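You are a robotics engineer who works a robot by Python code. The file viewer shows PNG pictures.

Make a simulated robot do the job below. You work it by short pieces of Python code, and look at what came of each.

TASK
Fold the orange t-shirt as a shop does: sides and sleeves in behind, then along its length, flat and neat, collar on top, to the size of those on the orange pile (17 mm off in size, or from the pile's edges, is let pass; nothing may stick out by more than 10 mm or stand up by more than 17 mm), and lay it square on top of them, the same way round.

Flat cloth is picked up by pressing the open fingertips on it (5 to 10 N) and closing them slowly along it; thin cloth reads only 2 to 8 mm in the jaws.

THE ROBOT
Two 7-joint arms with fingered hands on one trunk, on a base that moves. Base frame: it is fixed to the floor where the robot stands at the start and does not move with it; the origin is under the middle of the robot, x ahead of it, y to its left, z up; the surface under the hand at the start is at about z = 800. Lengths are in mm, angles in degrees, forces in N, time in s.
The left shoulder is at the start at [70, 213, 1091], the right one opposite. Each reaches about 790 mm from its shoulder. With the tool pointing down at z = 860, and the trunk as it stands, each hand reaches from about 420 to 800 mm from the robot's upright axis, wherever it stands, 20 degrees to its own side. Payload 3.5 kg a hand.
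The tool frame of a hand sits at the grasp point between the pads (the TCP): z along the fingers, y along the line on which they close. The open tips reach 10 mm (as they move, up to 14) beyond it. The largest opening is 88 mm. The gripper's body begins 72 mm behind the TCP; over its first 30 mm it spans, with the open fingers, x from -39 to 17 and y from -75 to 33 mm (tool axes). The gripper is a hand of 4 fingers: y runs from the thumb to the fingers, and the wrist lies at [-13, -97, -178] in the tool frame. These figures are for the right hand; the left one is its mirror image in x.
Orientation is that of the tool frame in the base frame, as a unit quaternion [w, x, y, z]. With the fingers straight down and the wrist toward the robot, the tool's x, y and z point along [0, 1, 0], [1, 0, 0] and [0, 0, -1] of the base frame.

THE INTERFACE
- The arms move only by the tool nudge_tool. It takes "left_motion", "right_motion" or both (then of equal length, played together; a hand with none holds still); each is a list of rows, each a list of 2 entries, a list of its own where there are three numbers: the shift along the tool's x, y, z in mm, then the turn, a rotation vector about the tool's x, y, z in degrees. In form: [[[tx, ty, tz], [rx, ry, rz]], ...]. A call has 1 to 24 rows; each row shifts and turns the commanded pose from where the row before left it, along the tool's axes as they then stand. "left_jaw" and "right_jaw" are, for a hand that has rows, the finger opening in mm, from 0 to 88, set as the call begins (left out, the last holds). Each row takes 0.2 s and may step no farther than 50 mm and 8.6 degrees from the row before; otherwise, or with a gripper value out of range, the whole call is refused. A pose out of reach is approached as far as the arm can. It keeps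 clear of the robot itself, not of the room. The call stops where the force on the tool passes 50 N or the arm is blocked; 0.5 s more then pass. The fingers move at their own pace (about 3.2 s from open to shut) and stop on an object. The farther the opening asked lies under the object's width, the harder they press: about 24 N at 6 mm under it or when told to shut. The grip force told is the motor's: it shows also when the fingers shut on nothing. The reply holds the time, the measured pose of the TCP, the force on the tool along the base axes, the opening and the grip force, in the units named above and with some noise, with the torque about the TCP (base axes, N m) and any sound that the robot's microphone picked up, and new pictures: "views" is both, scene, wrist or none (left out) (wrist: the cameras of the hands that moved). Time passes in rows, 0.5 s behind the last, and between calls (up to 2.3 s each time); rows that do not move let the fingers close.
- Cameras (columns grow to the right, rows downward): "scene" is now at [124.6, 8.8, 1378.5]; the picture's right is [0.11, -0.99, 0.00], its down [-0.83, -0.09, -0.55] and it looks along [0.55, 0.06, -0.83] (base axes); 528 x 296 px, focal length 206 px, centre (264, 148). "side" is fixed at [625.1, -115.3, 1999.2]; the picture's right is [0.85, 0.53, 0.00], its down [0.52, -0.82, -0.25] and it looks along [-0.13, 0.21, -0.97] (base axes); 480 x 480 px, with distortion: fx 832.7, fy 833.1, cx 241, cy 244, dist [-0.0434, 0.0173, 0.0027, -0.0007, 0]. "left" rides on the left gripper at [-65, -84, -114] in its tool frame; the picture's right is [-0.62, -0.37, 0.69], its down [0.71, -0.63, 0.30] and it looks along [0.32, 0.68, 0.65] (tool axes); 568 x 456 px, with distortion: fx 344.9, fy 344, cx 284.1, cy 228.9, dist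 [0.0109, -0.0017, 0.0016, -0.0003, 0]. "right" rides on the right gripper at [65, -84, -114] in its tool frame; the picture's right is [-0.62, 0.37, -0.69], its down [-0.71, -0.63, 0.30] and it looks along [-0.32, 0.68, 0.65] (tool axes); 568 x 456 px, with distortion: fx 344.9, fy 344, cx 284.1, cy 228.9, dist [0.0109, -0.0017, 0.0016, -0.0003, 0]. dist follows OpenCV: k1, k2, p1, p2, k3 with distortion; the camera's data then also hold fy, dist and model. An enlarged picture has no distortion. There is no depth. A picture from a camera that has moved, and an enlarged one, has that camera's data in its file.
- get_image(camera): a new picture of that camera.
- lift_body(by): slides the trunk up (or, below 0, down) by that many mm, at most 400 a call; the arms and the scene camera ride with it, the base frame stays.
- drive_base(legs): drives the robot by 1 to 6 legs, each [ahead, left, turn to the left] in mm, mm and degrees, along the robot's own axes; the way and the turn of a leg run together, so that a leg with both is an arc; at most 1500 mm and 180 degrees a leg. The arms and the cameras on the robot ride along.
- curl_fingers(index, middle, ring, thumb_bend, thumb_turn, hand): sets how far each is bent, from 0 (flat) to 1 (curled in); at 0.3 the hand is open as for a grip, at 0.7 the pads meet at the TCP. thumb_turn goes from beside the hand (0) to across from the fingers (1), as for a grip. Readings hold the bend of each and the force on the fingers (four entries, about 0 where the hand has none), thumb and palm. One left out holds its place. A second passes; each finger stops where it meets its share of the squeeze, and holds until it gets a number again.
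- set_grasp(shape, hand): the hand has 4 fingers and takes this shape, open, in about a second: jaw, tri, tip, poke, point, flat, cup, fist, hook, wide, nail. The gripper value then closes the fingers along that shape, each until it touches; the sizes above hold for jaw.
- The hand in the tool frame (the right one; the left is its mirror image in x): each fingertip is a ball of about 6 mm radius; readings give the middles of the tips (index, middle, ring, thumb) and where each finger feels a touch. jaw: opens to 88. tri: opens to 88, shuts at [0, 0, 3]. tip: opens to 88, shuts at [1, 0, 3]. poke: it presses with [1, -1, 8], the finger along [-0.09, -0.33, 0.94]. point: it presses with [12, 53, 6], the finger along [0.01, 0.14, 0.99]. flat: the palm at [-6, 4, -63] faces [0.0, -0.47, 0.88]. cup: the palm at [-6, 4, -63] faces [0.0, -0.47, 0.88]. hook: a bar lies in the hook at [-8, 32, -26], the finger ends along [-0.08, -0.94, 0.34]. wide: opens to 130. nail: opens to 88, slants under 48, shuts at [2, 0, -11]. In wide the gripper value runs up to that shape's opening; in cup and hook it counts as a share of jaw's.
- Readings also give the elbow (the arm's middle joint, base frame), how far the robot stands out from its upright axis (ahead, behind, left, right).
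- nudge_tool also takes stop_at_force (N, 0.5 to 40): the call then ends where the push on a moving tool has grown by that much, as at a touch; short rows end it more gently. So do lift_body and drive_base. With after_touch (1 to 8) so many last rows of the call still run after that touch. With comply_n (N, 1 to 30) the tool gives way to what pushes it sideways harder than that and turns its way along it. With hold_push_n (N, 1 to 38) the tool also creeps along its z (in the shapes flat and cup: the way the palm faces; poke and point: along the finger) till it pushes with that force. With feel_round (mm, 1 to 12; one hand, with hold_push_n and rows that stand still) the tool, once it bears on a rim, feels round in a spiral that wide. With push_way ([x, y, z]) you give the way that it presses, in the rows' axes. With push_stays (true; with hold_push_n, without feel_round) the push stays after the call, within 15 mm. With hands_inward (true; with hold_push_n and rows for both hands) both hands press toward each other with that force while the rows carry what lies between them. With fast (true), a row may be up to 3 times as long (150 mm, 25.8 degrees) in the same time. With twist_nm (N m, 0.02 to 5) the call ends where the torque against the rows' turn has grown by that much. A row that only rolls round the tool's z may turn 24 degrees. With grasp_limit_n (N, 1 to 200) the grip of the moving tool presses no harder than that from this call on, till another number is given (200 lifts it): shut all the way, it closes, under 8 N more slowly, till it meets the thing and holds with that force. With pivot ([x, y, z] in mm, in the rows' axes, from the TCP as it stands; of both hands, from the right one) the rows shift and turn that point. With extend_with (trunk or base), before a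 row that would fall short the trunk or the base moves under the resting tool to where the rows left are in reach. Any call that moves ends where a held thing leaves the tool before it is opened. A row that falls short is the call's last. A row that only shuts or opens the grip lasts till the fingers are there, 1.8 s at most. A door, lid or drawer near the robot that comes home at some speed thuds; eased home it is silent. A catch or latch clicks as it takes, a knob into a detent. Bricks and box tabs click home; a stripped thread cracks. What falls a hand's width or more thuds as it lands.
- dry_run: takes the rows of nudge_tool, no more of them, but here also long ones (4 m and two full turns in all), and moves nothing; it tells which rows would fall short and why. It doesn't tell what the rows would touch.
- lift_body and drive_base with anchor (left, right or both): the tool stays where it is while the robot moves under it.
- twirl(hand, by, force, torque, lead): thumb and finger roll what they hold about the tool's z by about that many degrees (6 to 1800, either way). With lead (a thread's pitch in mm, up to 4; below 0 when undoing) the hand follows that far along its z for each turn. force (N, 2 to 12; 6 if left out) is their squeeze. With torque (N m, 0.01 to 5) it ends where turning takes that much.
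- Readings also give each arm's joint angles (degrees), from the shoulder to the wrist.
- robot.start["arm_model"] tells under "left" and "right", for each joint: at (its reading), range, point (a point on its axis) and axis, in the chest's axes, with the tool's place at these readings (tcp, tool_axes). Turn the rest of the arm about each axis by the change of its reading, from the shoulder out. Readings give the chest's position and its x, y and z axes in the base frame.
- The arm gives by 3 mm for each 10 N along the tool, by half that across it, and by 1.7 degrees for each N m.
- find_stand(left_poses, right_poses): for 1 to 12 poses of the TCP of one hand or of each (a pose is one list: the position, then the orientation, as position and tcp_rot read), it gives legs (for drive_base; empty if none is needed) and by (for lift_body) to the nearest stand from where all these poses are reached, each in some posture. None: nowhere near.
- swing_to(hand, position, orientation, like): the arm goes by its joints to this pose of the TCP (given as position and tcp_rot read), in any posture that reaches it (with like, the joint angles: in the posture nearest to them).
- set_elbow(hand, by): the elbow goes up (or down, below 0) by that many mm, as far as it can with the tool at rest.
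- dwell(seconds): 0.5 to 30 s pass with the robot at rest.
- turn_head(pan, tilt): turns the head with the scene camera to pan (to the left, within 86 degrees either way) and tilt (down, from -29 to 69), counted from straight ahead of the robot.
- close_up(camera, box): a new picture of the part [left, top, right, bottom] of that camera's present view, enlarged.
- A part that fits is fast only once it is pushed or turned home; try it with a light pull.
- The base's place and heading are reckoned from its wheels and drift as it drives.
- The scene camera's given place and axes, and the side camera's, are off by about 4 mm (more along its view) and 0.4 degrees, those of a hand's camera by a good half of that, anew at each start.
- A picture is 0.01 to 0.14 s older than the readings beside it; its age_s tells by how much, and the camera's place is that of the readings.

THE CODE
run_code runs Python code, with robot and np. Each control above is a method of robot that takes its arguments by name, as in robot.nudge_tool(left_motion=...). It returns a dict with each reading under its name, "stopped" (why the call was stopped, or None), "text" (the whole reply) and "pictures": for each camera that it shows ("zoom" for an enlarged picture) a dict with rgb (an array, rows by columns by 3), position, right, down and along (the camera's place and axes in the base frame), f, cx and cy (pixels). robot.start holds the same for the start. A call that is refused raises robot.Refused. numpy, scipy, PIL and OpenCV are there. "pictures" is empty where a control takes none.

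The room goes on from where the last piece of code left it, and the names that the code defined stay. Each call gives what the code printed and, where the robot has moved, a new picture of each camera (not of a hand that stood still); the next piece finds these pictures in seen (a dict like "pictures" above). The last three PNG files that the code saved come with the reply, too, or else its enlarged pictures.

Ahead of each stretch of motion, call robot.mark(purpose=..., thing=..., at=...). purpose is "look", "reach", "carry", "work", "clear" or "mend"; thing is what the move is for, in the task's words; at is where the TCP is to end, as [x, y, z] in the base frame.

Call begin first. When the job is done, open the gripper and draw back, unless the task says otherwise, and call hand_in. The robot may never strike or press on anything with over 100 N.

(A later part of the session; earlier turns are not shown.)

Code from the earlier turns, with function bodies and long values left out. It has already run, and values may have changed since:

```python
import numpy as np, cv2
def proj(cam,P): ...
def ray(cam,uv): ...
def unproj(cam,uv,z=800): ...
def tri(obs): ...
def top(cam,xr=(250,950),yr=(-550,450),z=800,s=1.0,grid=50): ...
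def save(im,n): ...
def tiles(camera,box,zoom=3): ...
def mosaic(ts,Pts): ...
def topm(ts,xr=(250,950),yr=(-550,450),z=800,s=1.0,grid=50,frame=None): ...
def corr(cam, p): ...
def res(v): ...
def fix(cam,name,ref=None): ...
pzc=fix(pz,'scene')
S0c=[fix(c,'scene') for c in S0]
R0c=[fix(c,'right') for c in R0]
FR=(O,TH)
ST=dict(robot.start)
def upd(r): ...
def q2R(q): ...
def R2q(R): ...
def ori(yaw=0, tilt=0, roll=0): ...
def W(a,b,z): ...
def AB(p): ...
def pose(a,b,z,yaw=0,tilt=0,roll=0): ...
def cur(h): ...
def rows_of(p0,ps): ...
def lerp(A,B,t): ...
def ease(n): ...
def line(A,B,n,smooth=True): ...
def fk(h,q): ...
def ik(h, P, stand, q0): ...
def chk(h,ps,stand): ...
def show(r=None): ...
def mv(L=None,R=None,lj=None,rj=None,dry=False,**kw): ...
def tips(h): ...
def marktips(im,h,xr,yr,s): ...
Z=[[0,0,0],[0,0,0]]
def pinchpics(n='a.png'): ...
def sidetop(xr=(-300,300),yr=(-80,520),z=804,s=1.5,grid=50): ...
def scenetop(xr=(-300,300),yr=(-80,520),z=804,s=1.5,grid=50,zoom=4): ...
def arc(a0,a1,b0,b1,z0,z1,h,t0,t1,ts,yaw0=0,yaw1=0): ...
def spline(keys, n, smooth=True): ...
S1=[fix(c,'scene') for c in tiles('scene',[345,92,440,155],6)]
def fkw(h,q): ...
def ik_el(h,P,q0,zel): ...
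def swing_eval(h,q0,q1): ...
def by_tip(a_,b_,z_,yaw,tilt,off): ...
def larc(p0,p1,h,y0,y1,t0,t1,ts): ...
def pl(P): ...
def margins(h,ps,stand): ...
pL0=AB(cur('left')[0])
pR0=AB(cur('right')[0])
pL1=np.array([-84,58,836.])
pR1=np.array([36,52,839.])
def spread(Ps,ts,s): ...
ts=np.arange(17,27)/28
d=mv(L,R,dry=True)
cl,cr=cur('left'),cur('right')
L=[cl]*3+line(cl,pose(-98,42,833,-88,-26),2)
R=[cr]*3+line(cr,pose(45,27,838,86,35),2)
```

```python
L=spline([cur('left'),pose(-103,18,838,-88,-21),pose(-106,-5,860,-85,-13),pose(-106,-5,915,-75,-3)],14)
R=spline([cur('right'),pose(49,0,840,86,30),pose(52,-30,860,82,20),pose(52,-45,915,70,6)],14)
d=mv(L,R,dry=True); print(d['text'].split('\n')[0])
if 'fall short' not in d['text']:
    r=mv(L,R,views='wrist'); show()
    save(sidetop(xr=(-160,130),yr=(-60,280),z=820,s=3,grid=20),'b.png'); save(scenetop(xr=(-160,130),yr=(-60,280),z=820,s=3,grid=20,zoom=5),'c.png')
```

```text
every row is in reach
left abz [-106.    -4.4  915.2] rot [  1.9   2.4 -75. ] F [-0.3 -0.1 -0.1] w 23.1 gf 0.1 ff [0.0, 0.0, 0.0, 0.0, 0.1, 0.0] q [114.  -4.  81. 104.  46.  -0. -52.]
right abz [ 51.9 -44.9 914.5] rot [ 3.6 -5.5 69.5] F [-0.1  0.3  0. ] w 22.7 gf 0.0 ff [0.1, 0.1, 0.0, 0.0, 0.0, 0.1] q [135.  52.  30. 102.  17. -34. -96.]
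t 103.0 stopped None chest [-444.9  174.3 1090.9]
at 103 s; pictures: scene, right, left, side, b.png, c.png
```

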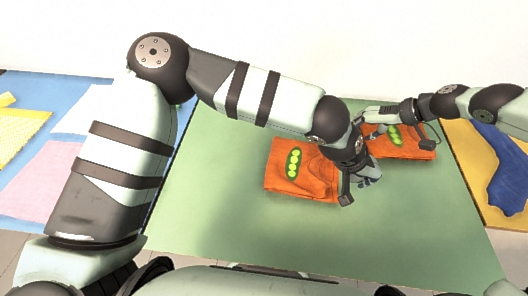

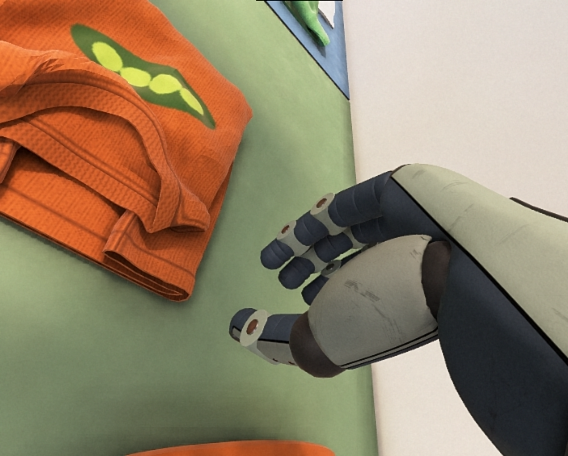

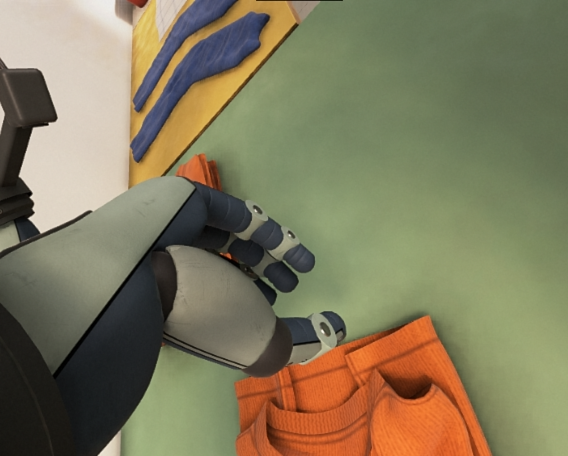

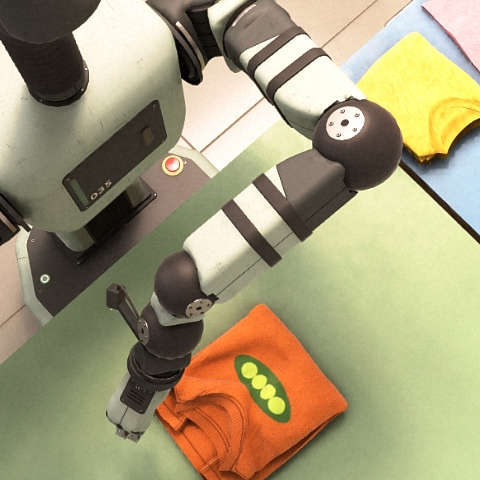

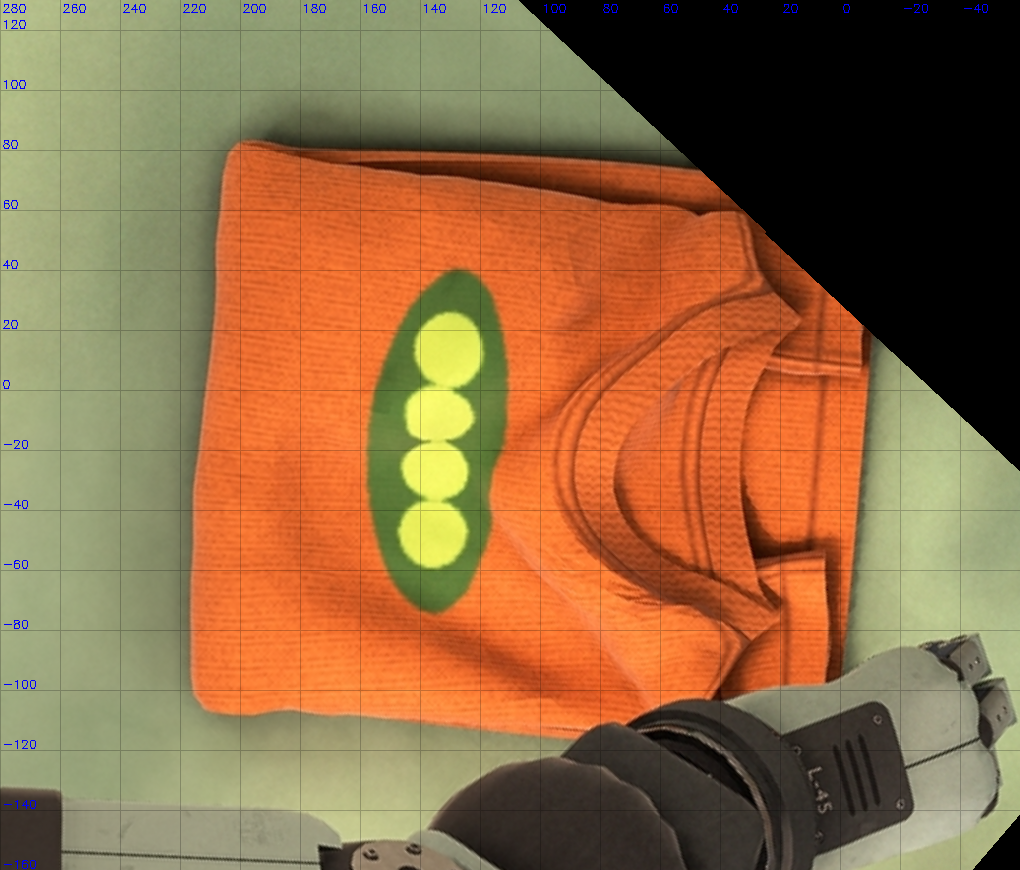

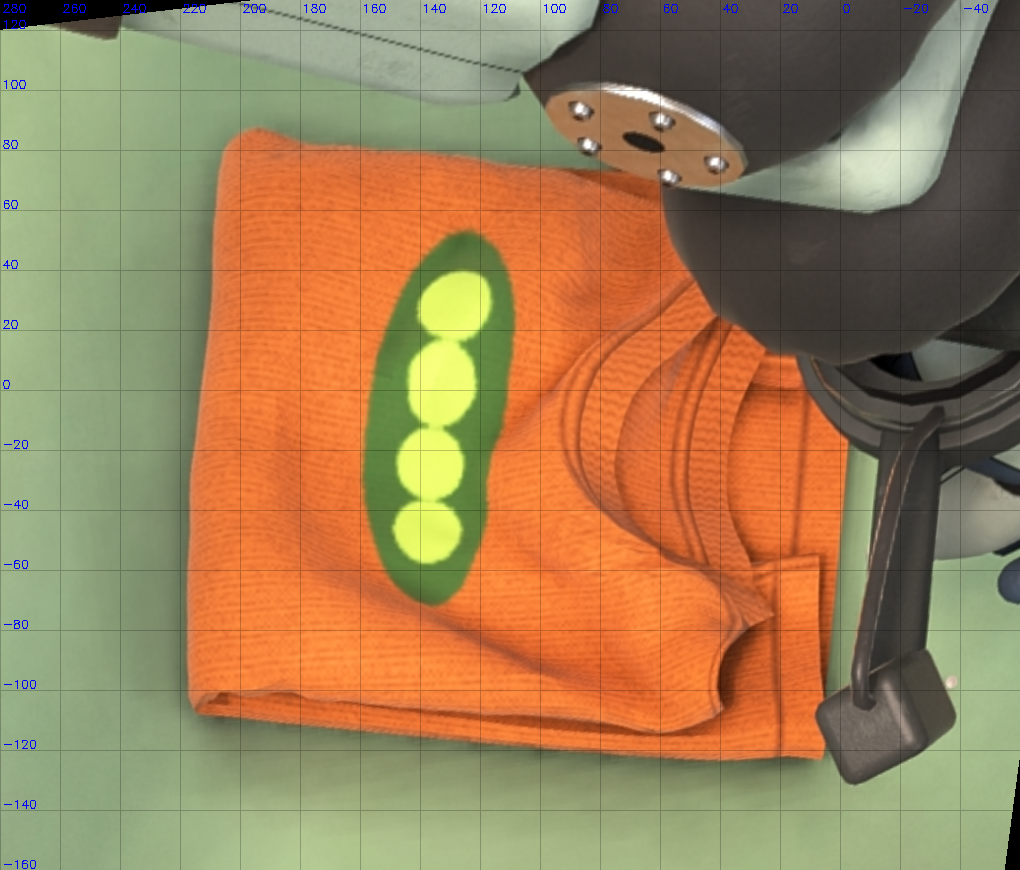

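```python
def grab(cam,xr,yr,z=820,zoom=4):
    c=robot.get_image(camera=cam)['pictures'][cam]; H_,W_=c['rgb'].shape[:2]
    uv=np.array([proj(c,W(a,b,z)) for a in xr for b in yr])
    box=[max(0,uv[:,0].min()),max(0,uv[:,1].min()),min(W_,uv[:,0].max()),min(H_,uv[:,1].max())]
    return [fix(t,cam) for t in tiles(cam,box,zoom)]
def shifted(ts,da,db):
    d=W(da,db,0)-W(0,0,0); return [dict(t,position=t['position']+d) for t in ts]
def feat(im,s):
    g=np.log(im.astype(np.float32).sum(2)+20)
    return cv2.GaussianBlur(g,(0,0),0.45*s)-cv2.GaussianBlur(g,(0,0),2.2*s)
def sweep(A,B,xr,yr,zs,s=2,win=7):
    sc=[]
    for z in zs:
        a_=feat(topm(A,xr,yr,z,s,0,FR),s); b_=feat(topm(B,xr,yr,z,s,0,FR),s)
        a_=np.clip(a_,-.03,.03); b_=np.clip(b_,-.03,.03)
        bl=lambda x:cv2.GaussianBlur(x,(0,0),win*s/1.5)
        sc.append(bl(a_*b_)/np.sqrt(bl(a_*a_)*bl(b_*b_)+1e-12))
    sc=np.array(sc); return np.array(zs)[sc.argmax(0)],sc.max(0)
def hshow(Hm,Q,xr,yr,s,lo=800,hi=850,step=20,thr=0.3):
    im=cv2.applyColorMap(np.clip((Hm-lo)/(hi-lo)*255,0,255).astype(np.uint8),cv2.COLORMAP_TURBO)[...,::-1].copy(); im[Q<thr]=90
    k=3/s; im=cv2.resize(im,None,fx=k,fy=k,interpolation=cv2.INTER_NEAREST)
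    for a_ in range(int(np.ceil(xr[0]/step))*step+step,xr[1],step):
        for b_ in range(int(np.ceil(yr[0]/step))*step+step,yr[1],step):
            r_,c_=int((xr[1]-a_)*s),int((yr[1]-b_)*s)
            if Q[r_,c_]>=thr: cv2.putText(im,f"{Hm[r_,c_]-800:.0f}",(int(c_*k)-8,int(r_*k)+4),0,0.42,(0,0,0),1)
        cv2.putText(im,str(a_),(2,int((xr[1]-a_)*3)+4),0,0.4,(255,255,255),1)
    for b_ in range(int(np.ceil(yr[0]/step))*step+step,yr[1],step): cv2.putText(im,str(b_),(int((yr[1]-b_)*3)-8,12),0,0.4,(255,255,255),1)
    return im
xr,yr=(-140,100),(-40,240)
Sd=grab('side',xr,yr,zoom=5); Sc=grab('scene',xr,yr,zoom=6); Sr=grab('right',xr,yr,zoom=2.5); Sl=grab('left',xr,yr,zoom=2.5)
save(np.vstack([np.hstack([topm(T,(-130,80),(-30,50),803,3,20,FR) for T in (Sd,Sc,Sr,Sl)])]),'a.png')
z1=robot.close_up(camera='right',box=[0,20,300,320])['pictures']['zoom']; z2=robot.close_up(camera='left',box=[220,290,500,456])['pictures']['zoom']
save(np.hstack([z1['rgb'],z2['rgb']]),'b.png')
Hm,Q=sweep(shifted(Sd,4,1),Sc,xr,yr,np.arange(800,856,1.5)); save(hshow(Hm,Q,xr,yr,2),'c.png')
```

```text
at 103 s; pictures: a.png, b.png, c.png
```

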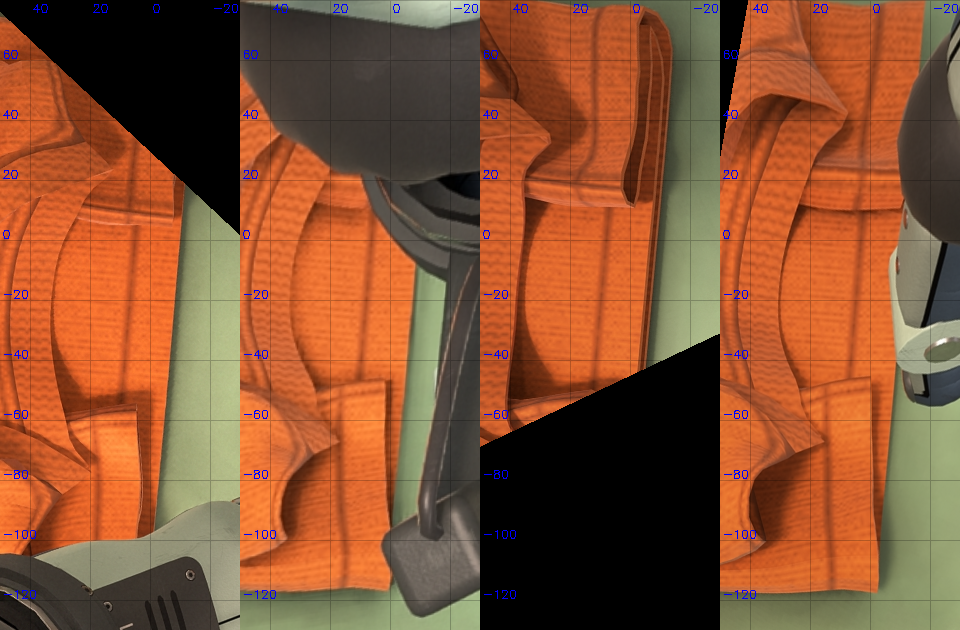

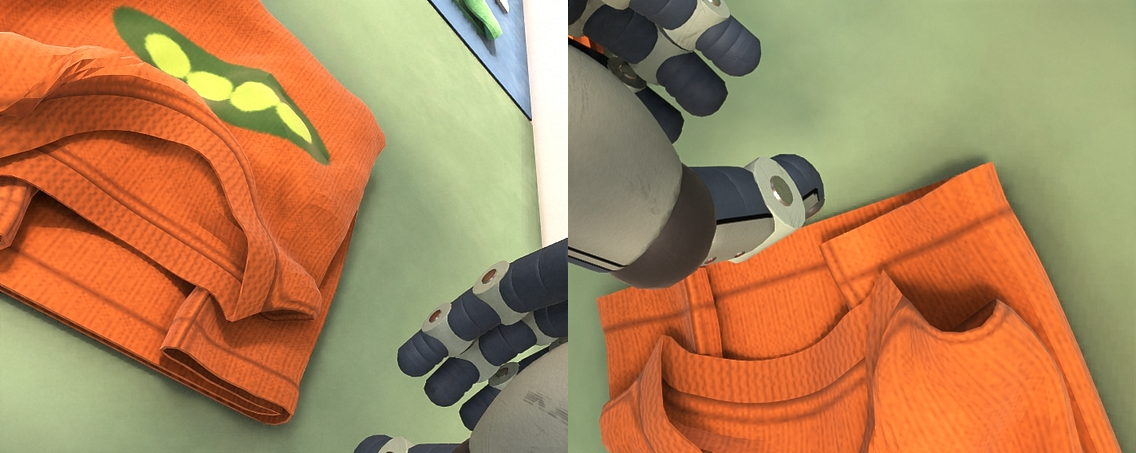

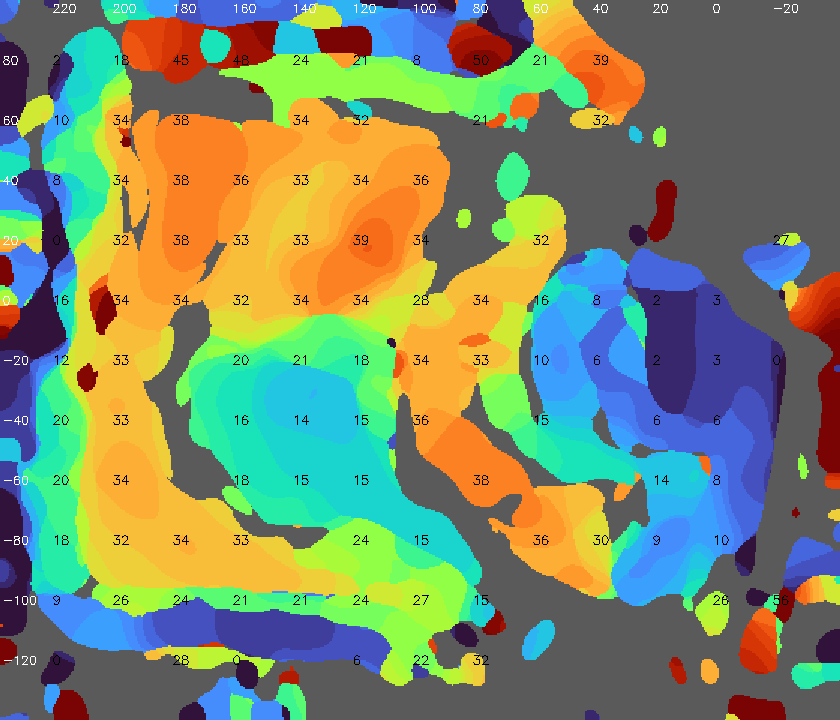

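```python
pxr,pyr=(10,270),(-340,-60)
S2=grab('scene',pxr,pyr,zoom=6)
def feat(im,s):
    im=im.astype(np.float32); g=np.log(im.sum(2)+20)+0.5*np.log((im[...,1]+10)/(im[...,0]+10))
    return cv2.GaussianBlur(g,(0,0),FS[0]*s)-cv2.GaussianBlur(g,(0,0),FS[1]*s)
FS=[1.2,6]
Hp,Qp=sweep(S0c+[pzc],shifted(S1,-3,-1),pxr,pyr,np.arange(800,856,1.5),s=1.5,win=12)
Hp2,Qp2=sweep(S0c+[pzc],R0c,pxr,pyr,np.arange(800,856,1.5),s=1.5,win=12)
save(np.hstack([hshow(Hp,Qp,pxr,pyr,1.5,thr=.6),hshow(Hp2,Qp2,pxr,pyr,1.5,thr=.6)]),'a.png')
FS=[0.45,2.2]
save(np.hstack([topm(T,pxr,pyr,828,2,20,FR) for T in (S0c+[pzc],S1,S2)]),'b.png')
z2=robot.close_up(camera='left',box=[150,130,260,220])['pictures']['zoom']; z3=robot.close_up(camera='side',box=[150,290,350,480])['pictures']['zoom']
save(np.hstack([z2['rgb'],z3['rgb'][:456]]),'c.png')
```

```text
Traceback (most recent call last):
  File "code56", line 14, in <module>
    save(np.hstack([z2['rgb'],z3['rgb'][:456]]),'c.png')
         ~~~~~~~~~^^^^^^^^^^^^^^^^^^^^^^^^^^^^^
ValueError: all the input array dimensions except for the concatenation axis must match exactly, but along dimension 0, the array at index 0 has size 453 and the array at index 1 has size 456
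at 103 s; pictures: a.png, b.png
```

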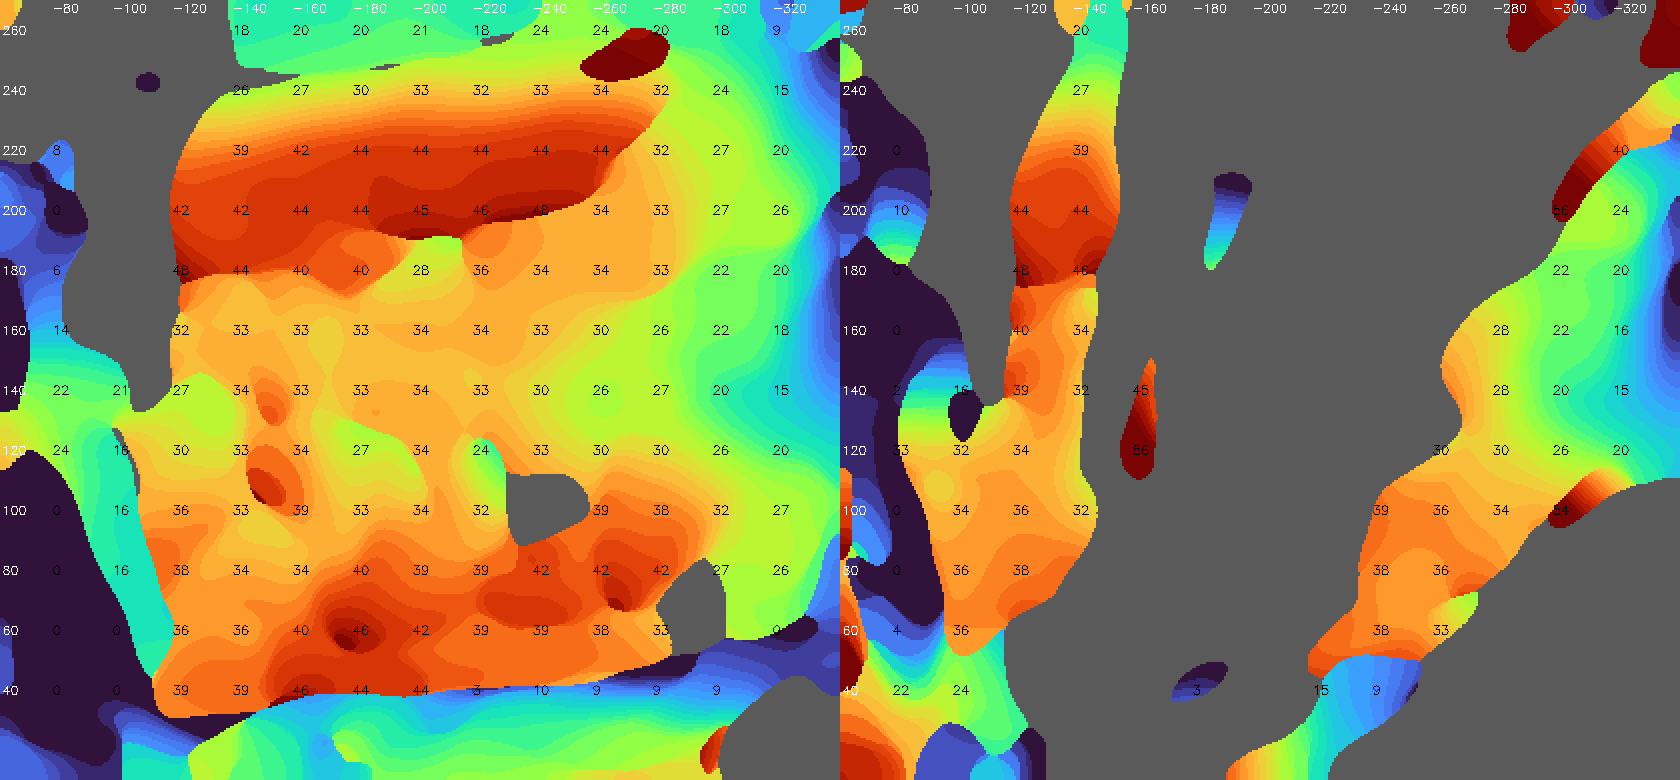

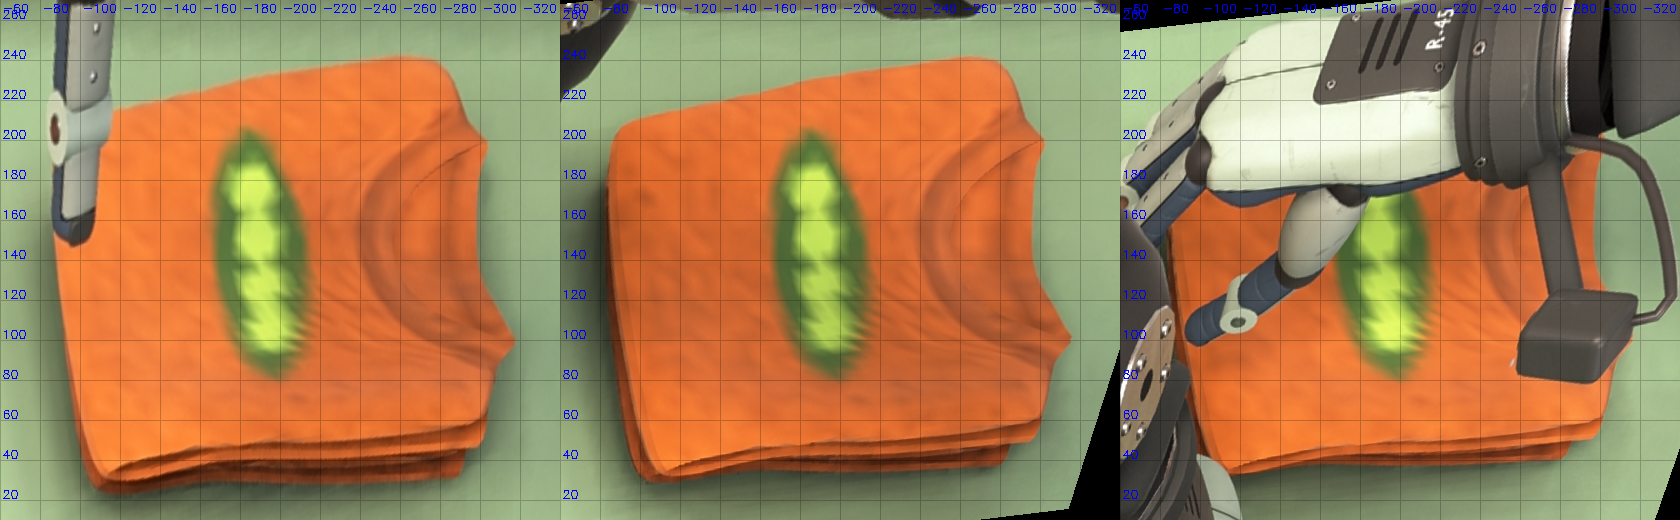

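```python
z1=robot.close_up(camera='right',box=[0,90,230,270])['pictures']['zoom']
z3=robot.close_up(camera='side',box=[150,290,350,480])['pictures']['zoom']
z4=robot.close_up(camera='scene',box=[255,135,355,210])['pictures']['zoom']
save(cv2.resize(z1['rgb'],None,fx=1.6,fy=1.6,interpolation=cv2.INTER_CUBIC),'a.png'); save(cv2.resize(z3['rgb'],None,fx=1.6,fy=1.6,interpolation=cv2.INTER_CUBIC),'b.png'); save(cv2.resize(z4['rgb'],None,fx=2,fy=2,interpolation=cv2.INTER_CUBIC),'c.png')
```

```text
at 103 s; pictures: a.png, b.png, c.png
```

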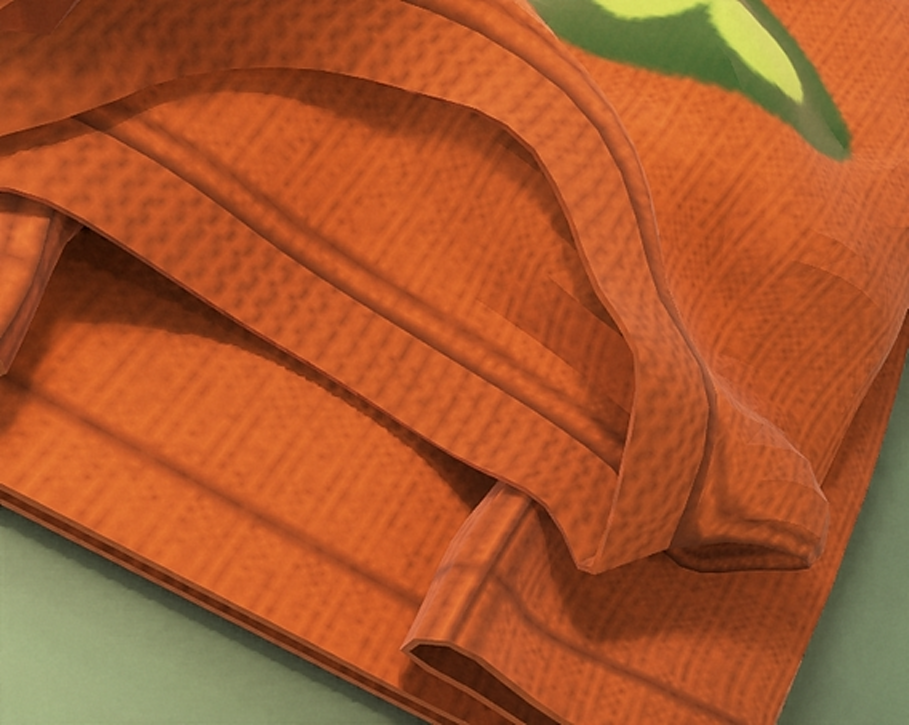

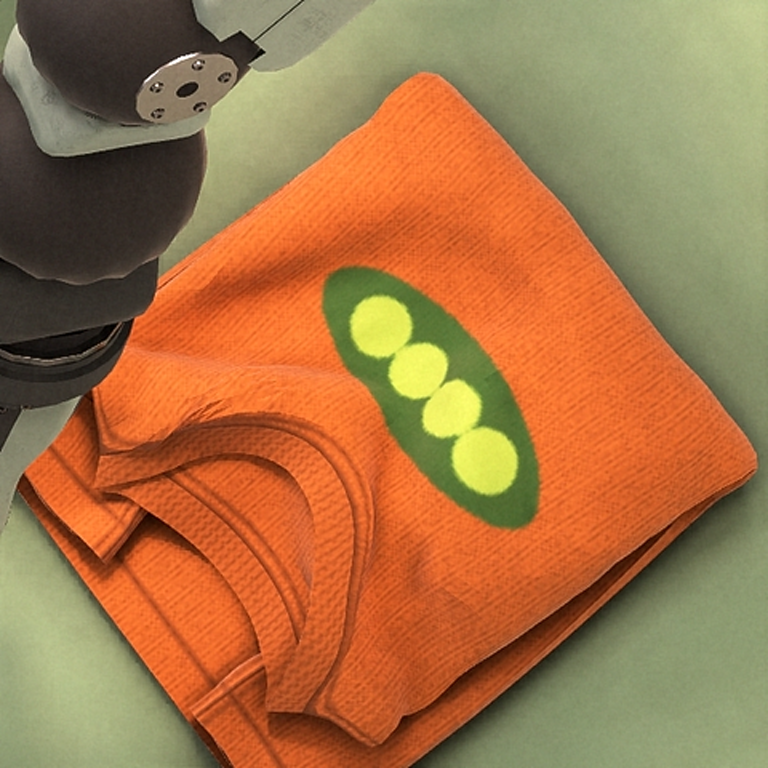

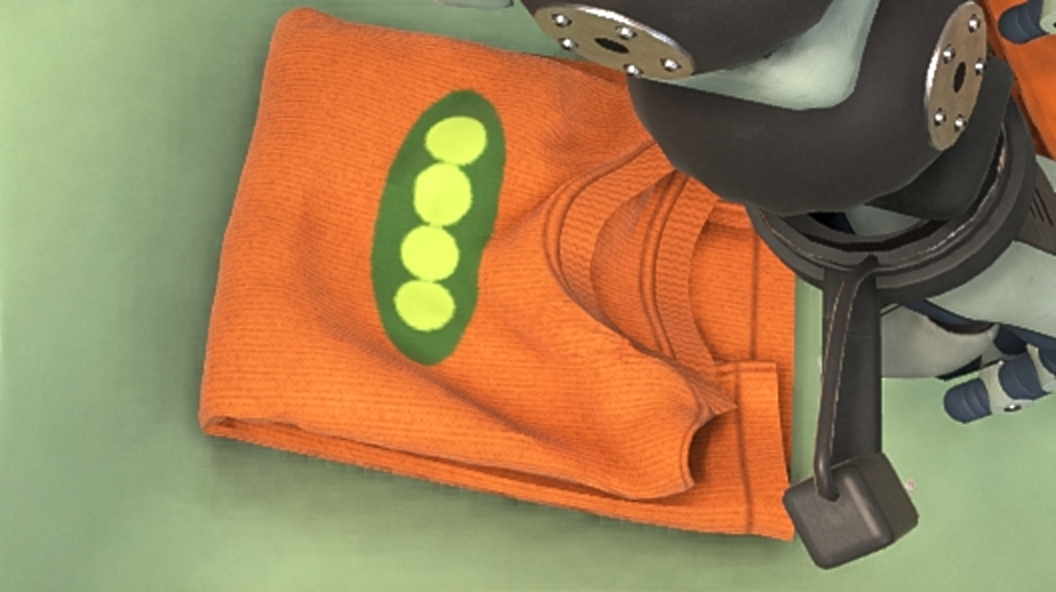

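```python
robot.mark(purpose='work',thing='orange t-shirt: press the folded shirt flat',at=W(25,60,790).tolist())
r=upd(robot.set_grasp(shape='flat',hand='right')); show(); print(ST['right_fingertips'],ST['right_bend'])
```

```text
left abz [-106.2   -4.7  914.9] rot [  1.9   2.4 -75.1] F [-0.2  0.3 -0.3] w 23.1 gf 0.0 ff [0.1, 0.0, 0.0, 0.1, 0.0, 0.1] q [114.  -4.  81. 104.  46.  -0. -52.]
right abz [ 52.  -44.8 915. ] rot [ 3.6 -5.5 69.6] F [-0.2  0.4 -0.1] w 80.6 gf 0.1 ff [0.1, 0.0, 0.0, 0.0, 0.0, 0.1] q [135.  52.  30. 102.  18. -34. -96.]
t 103.9 stopped None chest [-444.8  174.  1090.9]
[[10.3, 76.8, -16.3], [-9.0, 88.1, -15.1], [-27.0, 77.9, -15.1], [39.0, 46.2, -39.1]] [0.04, 0.01, 0.06, 0.33, 0.11]
at 104 s; pictures: scene, right, side
```

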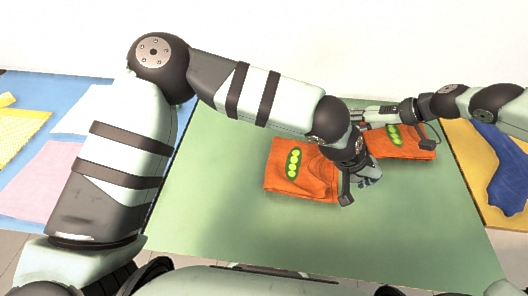

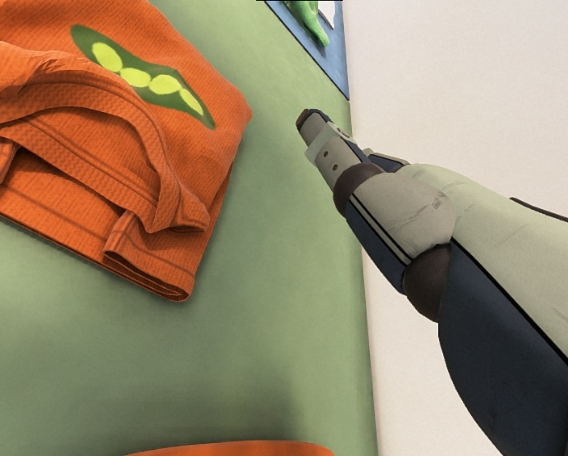

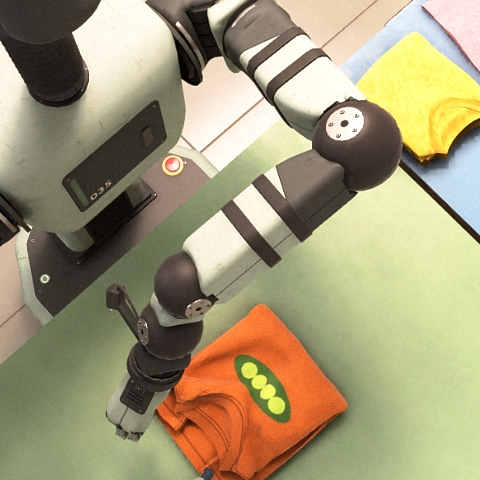

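```python
offF=[-9,81,-15.5]
R=spline([cur('right'),by_tip(35,90,890,82,14,offF),by_tip(25,130,855,88,18,offF),by_tip(25,132,832,88,18,offF)],9)
d=mv(None,R,dry=True); print(d['text'].split('\n')[0])
if 'fall short' not in d['text']:
    r=mv(None,R); show()
    r=upd(robot.nudge_tool(right_motion=[Z]*9,hold_push_n=10)); show(); print(AB(tips('right')))
    R=spline([cur('right'),by_tip(27,140,846,88,18,offF),by_tip(33,180,848,88,18,offF),by_tip(35,192,832,88,18,offF)],8)
    r=mv(None,R)
    r=upd(robot.nudge_tool(right_motion=[Z]*9,hold_push_n=10)); show(); print(AB(tips('right')))
    R=spline([cur('right'),by_tip(37,185,860,88,17,offF),by_tip(52,40,915,80,8,offF)],9)
    r=mv(None,R,views='wrist'); show()
    Sd=grab('side',xr,yr,zoom=5); Sc=grab('scene',xr,yr,zoom=6)
    Hm2,Q2=sweep(shifted(Sd,4,1),Sc,xr,yr,np.arange(800,856,1.5)); save(hshow(Hm2,Q2,xr,yr,2),'c.png')
    save(topm(Sd,xr,yr,820,3,20,FR),'a.png')
```

```text
every row is in reach
left abz [-105.9   -4.8  914.9] rot [  1.9   2.4 -75.1] F [-0.1  0.4 -0.2] w 23.1 gf 0.1 ff [0.1, 0.0, 0.0, 0.0, 0.1, 0.1] q [114.  -4.  81. 104.  46.  -0. -52.]
right abz [ 13.   60.7 791.8] rot [ 14.2 -14.1  87.1] F [-0.2  0.6  0.2] w 80.6 gf 0.1 ff [0.0, 0.0, 0.0, 0.0, 0.0, 0.0] q [ 106.   43.   36.   98.   -6.  -32. -108.]
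t 106.1 stopped None chest [-444.3  174.2 1090.9]
left abz [-106.4   -4.5  915. ] rot [  1.9   2.4 -75.1] F [-0.1  0.2 -0.1] w 23.1 gf 0.1 ff [0.0, 0.0, 0.1, 0.1, 0.0, 0.0] q [114.  -4.  81. 104.  46.  -0. -52.]
right abz [ 13.   57.2 770.1] rot [ 14.6 -14.9  87.1] F [0.7 1.8 6.7] w 0.0 gf 0.1 ff [0.0, 0.0, 0.0, 0.0, 0.0, 0.0] q [ 101.   43.   35.   95.   -9.  -33. -109.]
t 108.4 stopped None chest [-445.3  174.6 1090.9]
[[  5.39 127.97 817.05]
 [ 25.19 136.37 815.78]
 [ 42.77 126.86 817.34]
 [-20.01  90.5  823.72]]
left abz [-106.3   -4.4  915. ] rot [  1.9   2.4 -75.1] F [-0.5  0.2 -0.2] w 23.1 gf 0.0 ff [0.0, 0.0, 0.0, 0.1, 0.1, 0.0] q [114.  -4.  81. 104.  46.  -0. -52.]
right abz [ 23.3 116.3 768.2] rot [ 13.8 -14.6  87.2] F [-0.1  1.7  6.4] w 0.0 gf 0.1 ff [0.1, 0.1, 0.0, 0.0, 0.0, 0.1] q [  99.   34.   38.   94.  -10.  -27. -104.]
t 113.1 stopped None chest [-445.4  174.7 1090.9]
[[ 14.65 189.21 820.61]
 [ 34.83 196.28 814.29]
 [ 53.72 187.04 815.13]
 [ -8.72 150.6  820.65]]
left abz [-106.2   -4.8  914.9] rot [  1.9   2.4 -75.1] F [-0.5  0.1  0.3] w 23.1 gf 0.2 ff [0.0, 0.1, 0.1, 0.0, 0.0, 0.0] q [114.  -4.  81. 104.  46.   0. -52.]
right abz [ 30.  -34.9 886.5] rot [ 5.1 -6.1 80.1] F [-0.1  0.7 -0.3] w 80.6 gf 0.1 ff [0.1, 0.0, 0.1, 0.0, 0.1, 0.0] q [ 133.   50.   25.  102.   10.  -39. -103.]
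t 115.5 stopped None chest [-445.   173.9 1091. ]
at 116 s; pictures: scene, right, side, c.png, a.png
```

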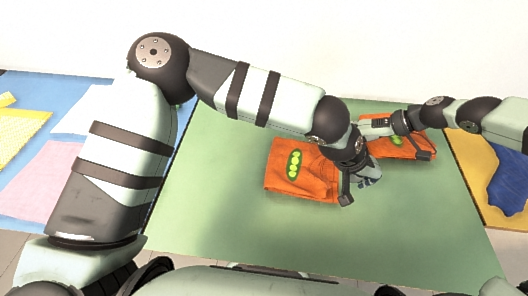

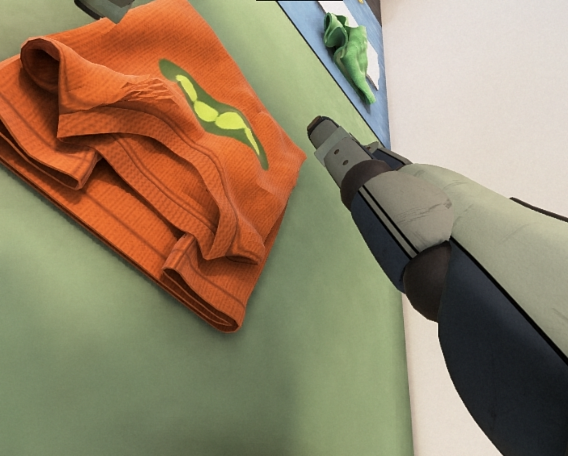

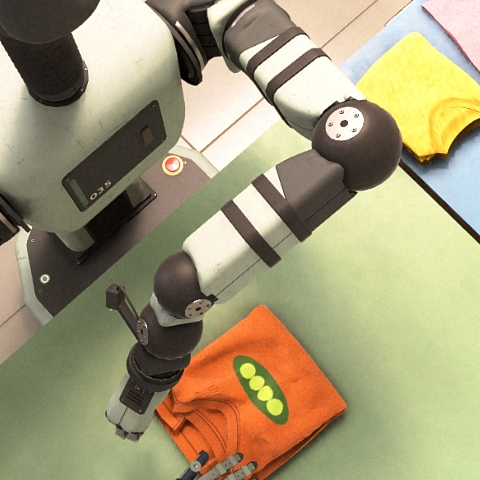

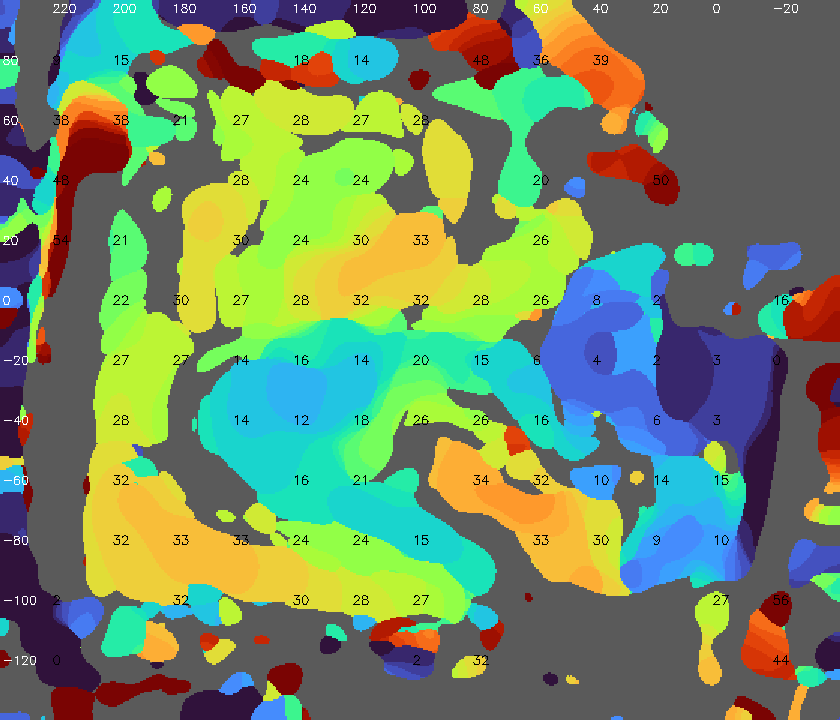

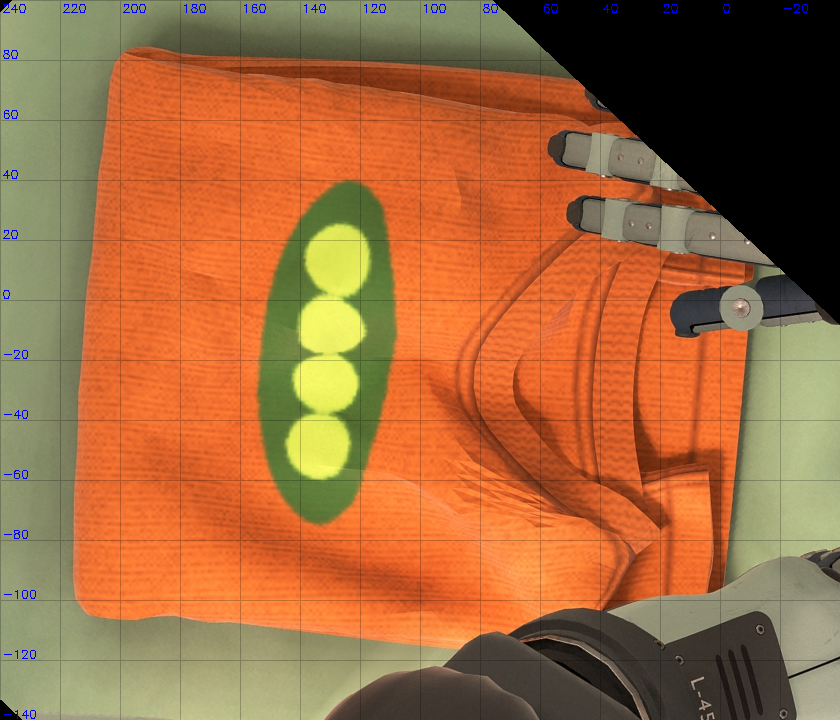

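```python
zr=robot.close_up(camera='right',box=[0,20,330,340])['pictures']['zoom']; zl=robot.close_up(camera='left',box=[220,290,500,456])['pictures']['zoom']
def gridim(im,k=2,st=50):
    im=cv2.resize(im,None,fx=k,fy=k,interpolation=cv2.INTER_CUBIC)
    for x in range(0,im.shape[1]//k,st):
        for y in range(0,im.shape[0]//k,st):
            cv2.drawMarker(im,(x*k,y*k),(0,0,255),cv2.MARKER_CROSS,6,1)
    for x in range(0,im.shape[1]//k,st): cv2.putText(im,str(x),(x*k+2,12),0,0.4,(0,0,255),1)
    for y in range(0,im.shape[0]//k,st): cv2.putText(im,str(y),(2,y*k-2),0,0.4,(0,0,255),1)
    return im
save(gridim(zr['rgb']),'a.png'); save(gridim(zl['rgb']),'b.png')
Sr=grab('right',xr,yr,zoom=2.5); Sl=grab('left',xr,yr,zoom=2.5)
save(np.hstack([topm(T,(-130,90),(-20,100),820,3.2,20,FR) for T in (shifted(Sd,4,1),Sr,Sl)]),'c.png')
```

```text
at 116 s; pictures: a.png, b.png, c.png
```

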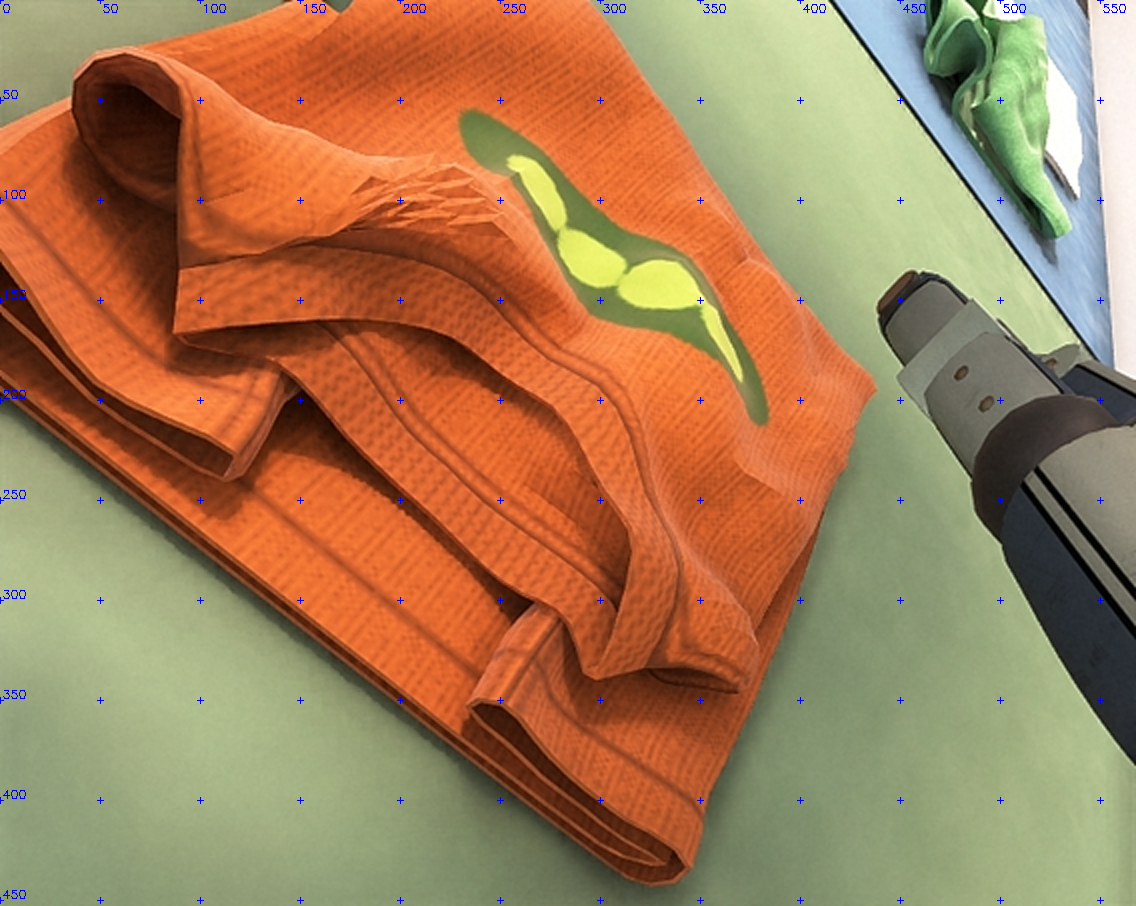

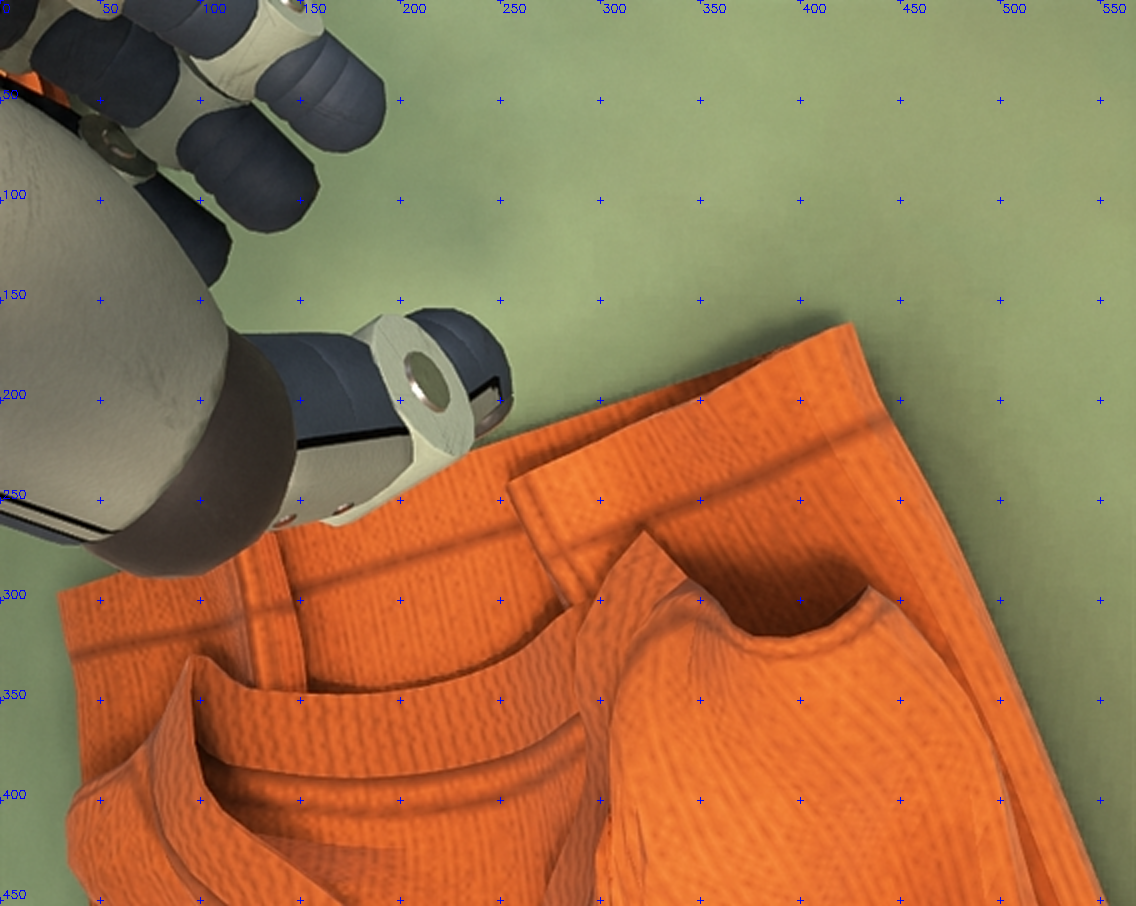

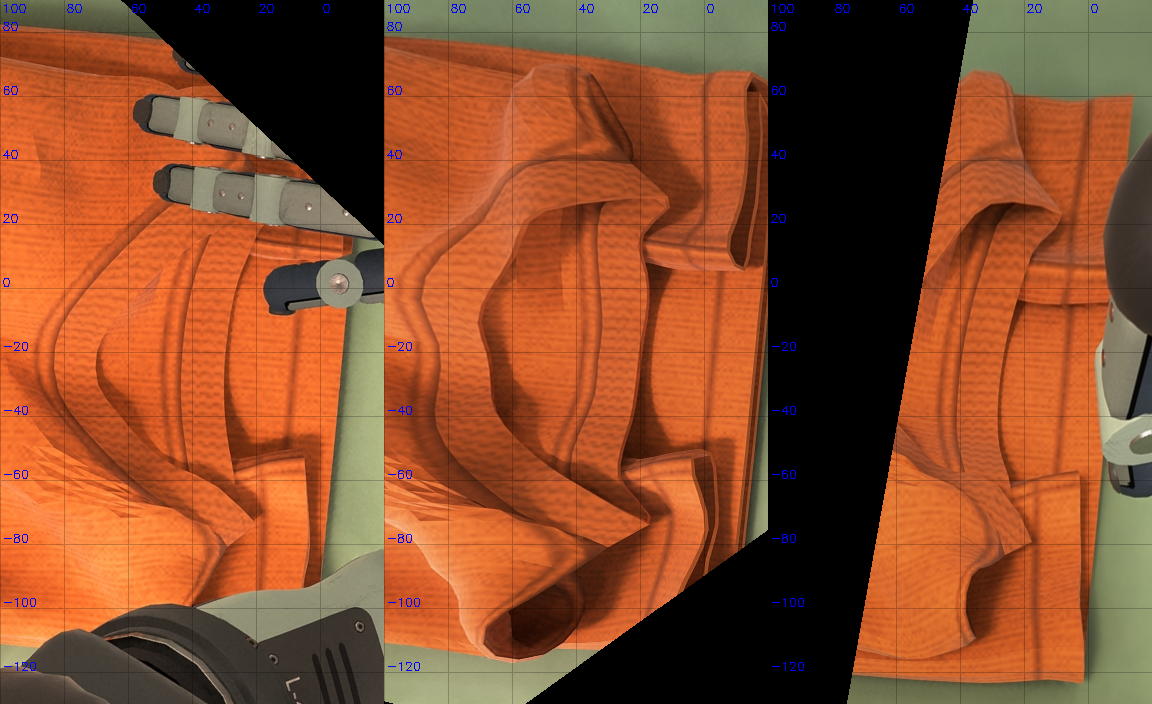

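```python
zrc=fix(zr,'right'); zlc=fix(zl,'left'); sdc=shifted([fix(seen['side'],'side')],4,1)[0]
for n,pr_,pl_,ps in [('tipN',(87,166),(322,265),(-72,20)),('tipF',(299,340),(96,328),None),('neckN',(90,134),(346,289),(-80,29)),('rimTop',(72,27),(385,318),None),('cornerN',(37,48),(433,293),None),('flapN',(117,239),(254,241),(-53,5)),('hemF',(345,437),(29,296),None),('cornerF',(370,345),(36,405),None),('neckF',(324,334),(74,370),None)]:
    ob=[(zrc,pr_),(zlc,pl_)]
    if ps: ob.append((sdc,proj(sdc,W(*ps,820))))
    p,e_=tri(ob); print(n,AB(p).round(1),np.round(e_,1).tolist())
```

```text
tipN [-74.4  19.  815.7] [[-3.7, 2.6], [-4.4, 8.8], [-1.4, -0.6]]
tipF [ 26.7   9.5 820. ] [[-6.2, 0.5], [-5.6, 4.1]]
neckN [-81.5  28.3 820. ] [[-5.0, 1.5], [-4.8, 8.6], [-1.1, -0.4]]
rimTop [-103.5   39.4  845.6] [[-1.4, -0.4], [-0.9, 1.1]]
cornerN [-110.3   37.   828.6] [[-7.3, -1.8], [-4.2, 6.1]]
flapN [-52.8   3.3 813.8] [[-6.1, -2.5], [-1.5, 6.6], [-0.5, 1.1]]
hemF [ 68.3 -15.1 815.5] [[-5.6, 0.6], [-5.0, 3.0]]
cornerF [ 60.3  28.2 826.4] [[-4.5, 0.4], [-5.0, 3.1]]
neckF [ 38.   20.6 822.3] [[-1.8, 0.1], [-1.7, 1.2]]
at 116 s; pictures: none, as the robot has not moved
```

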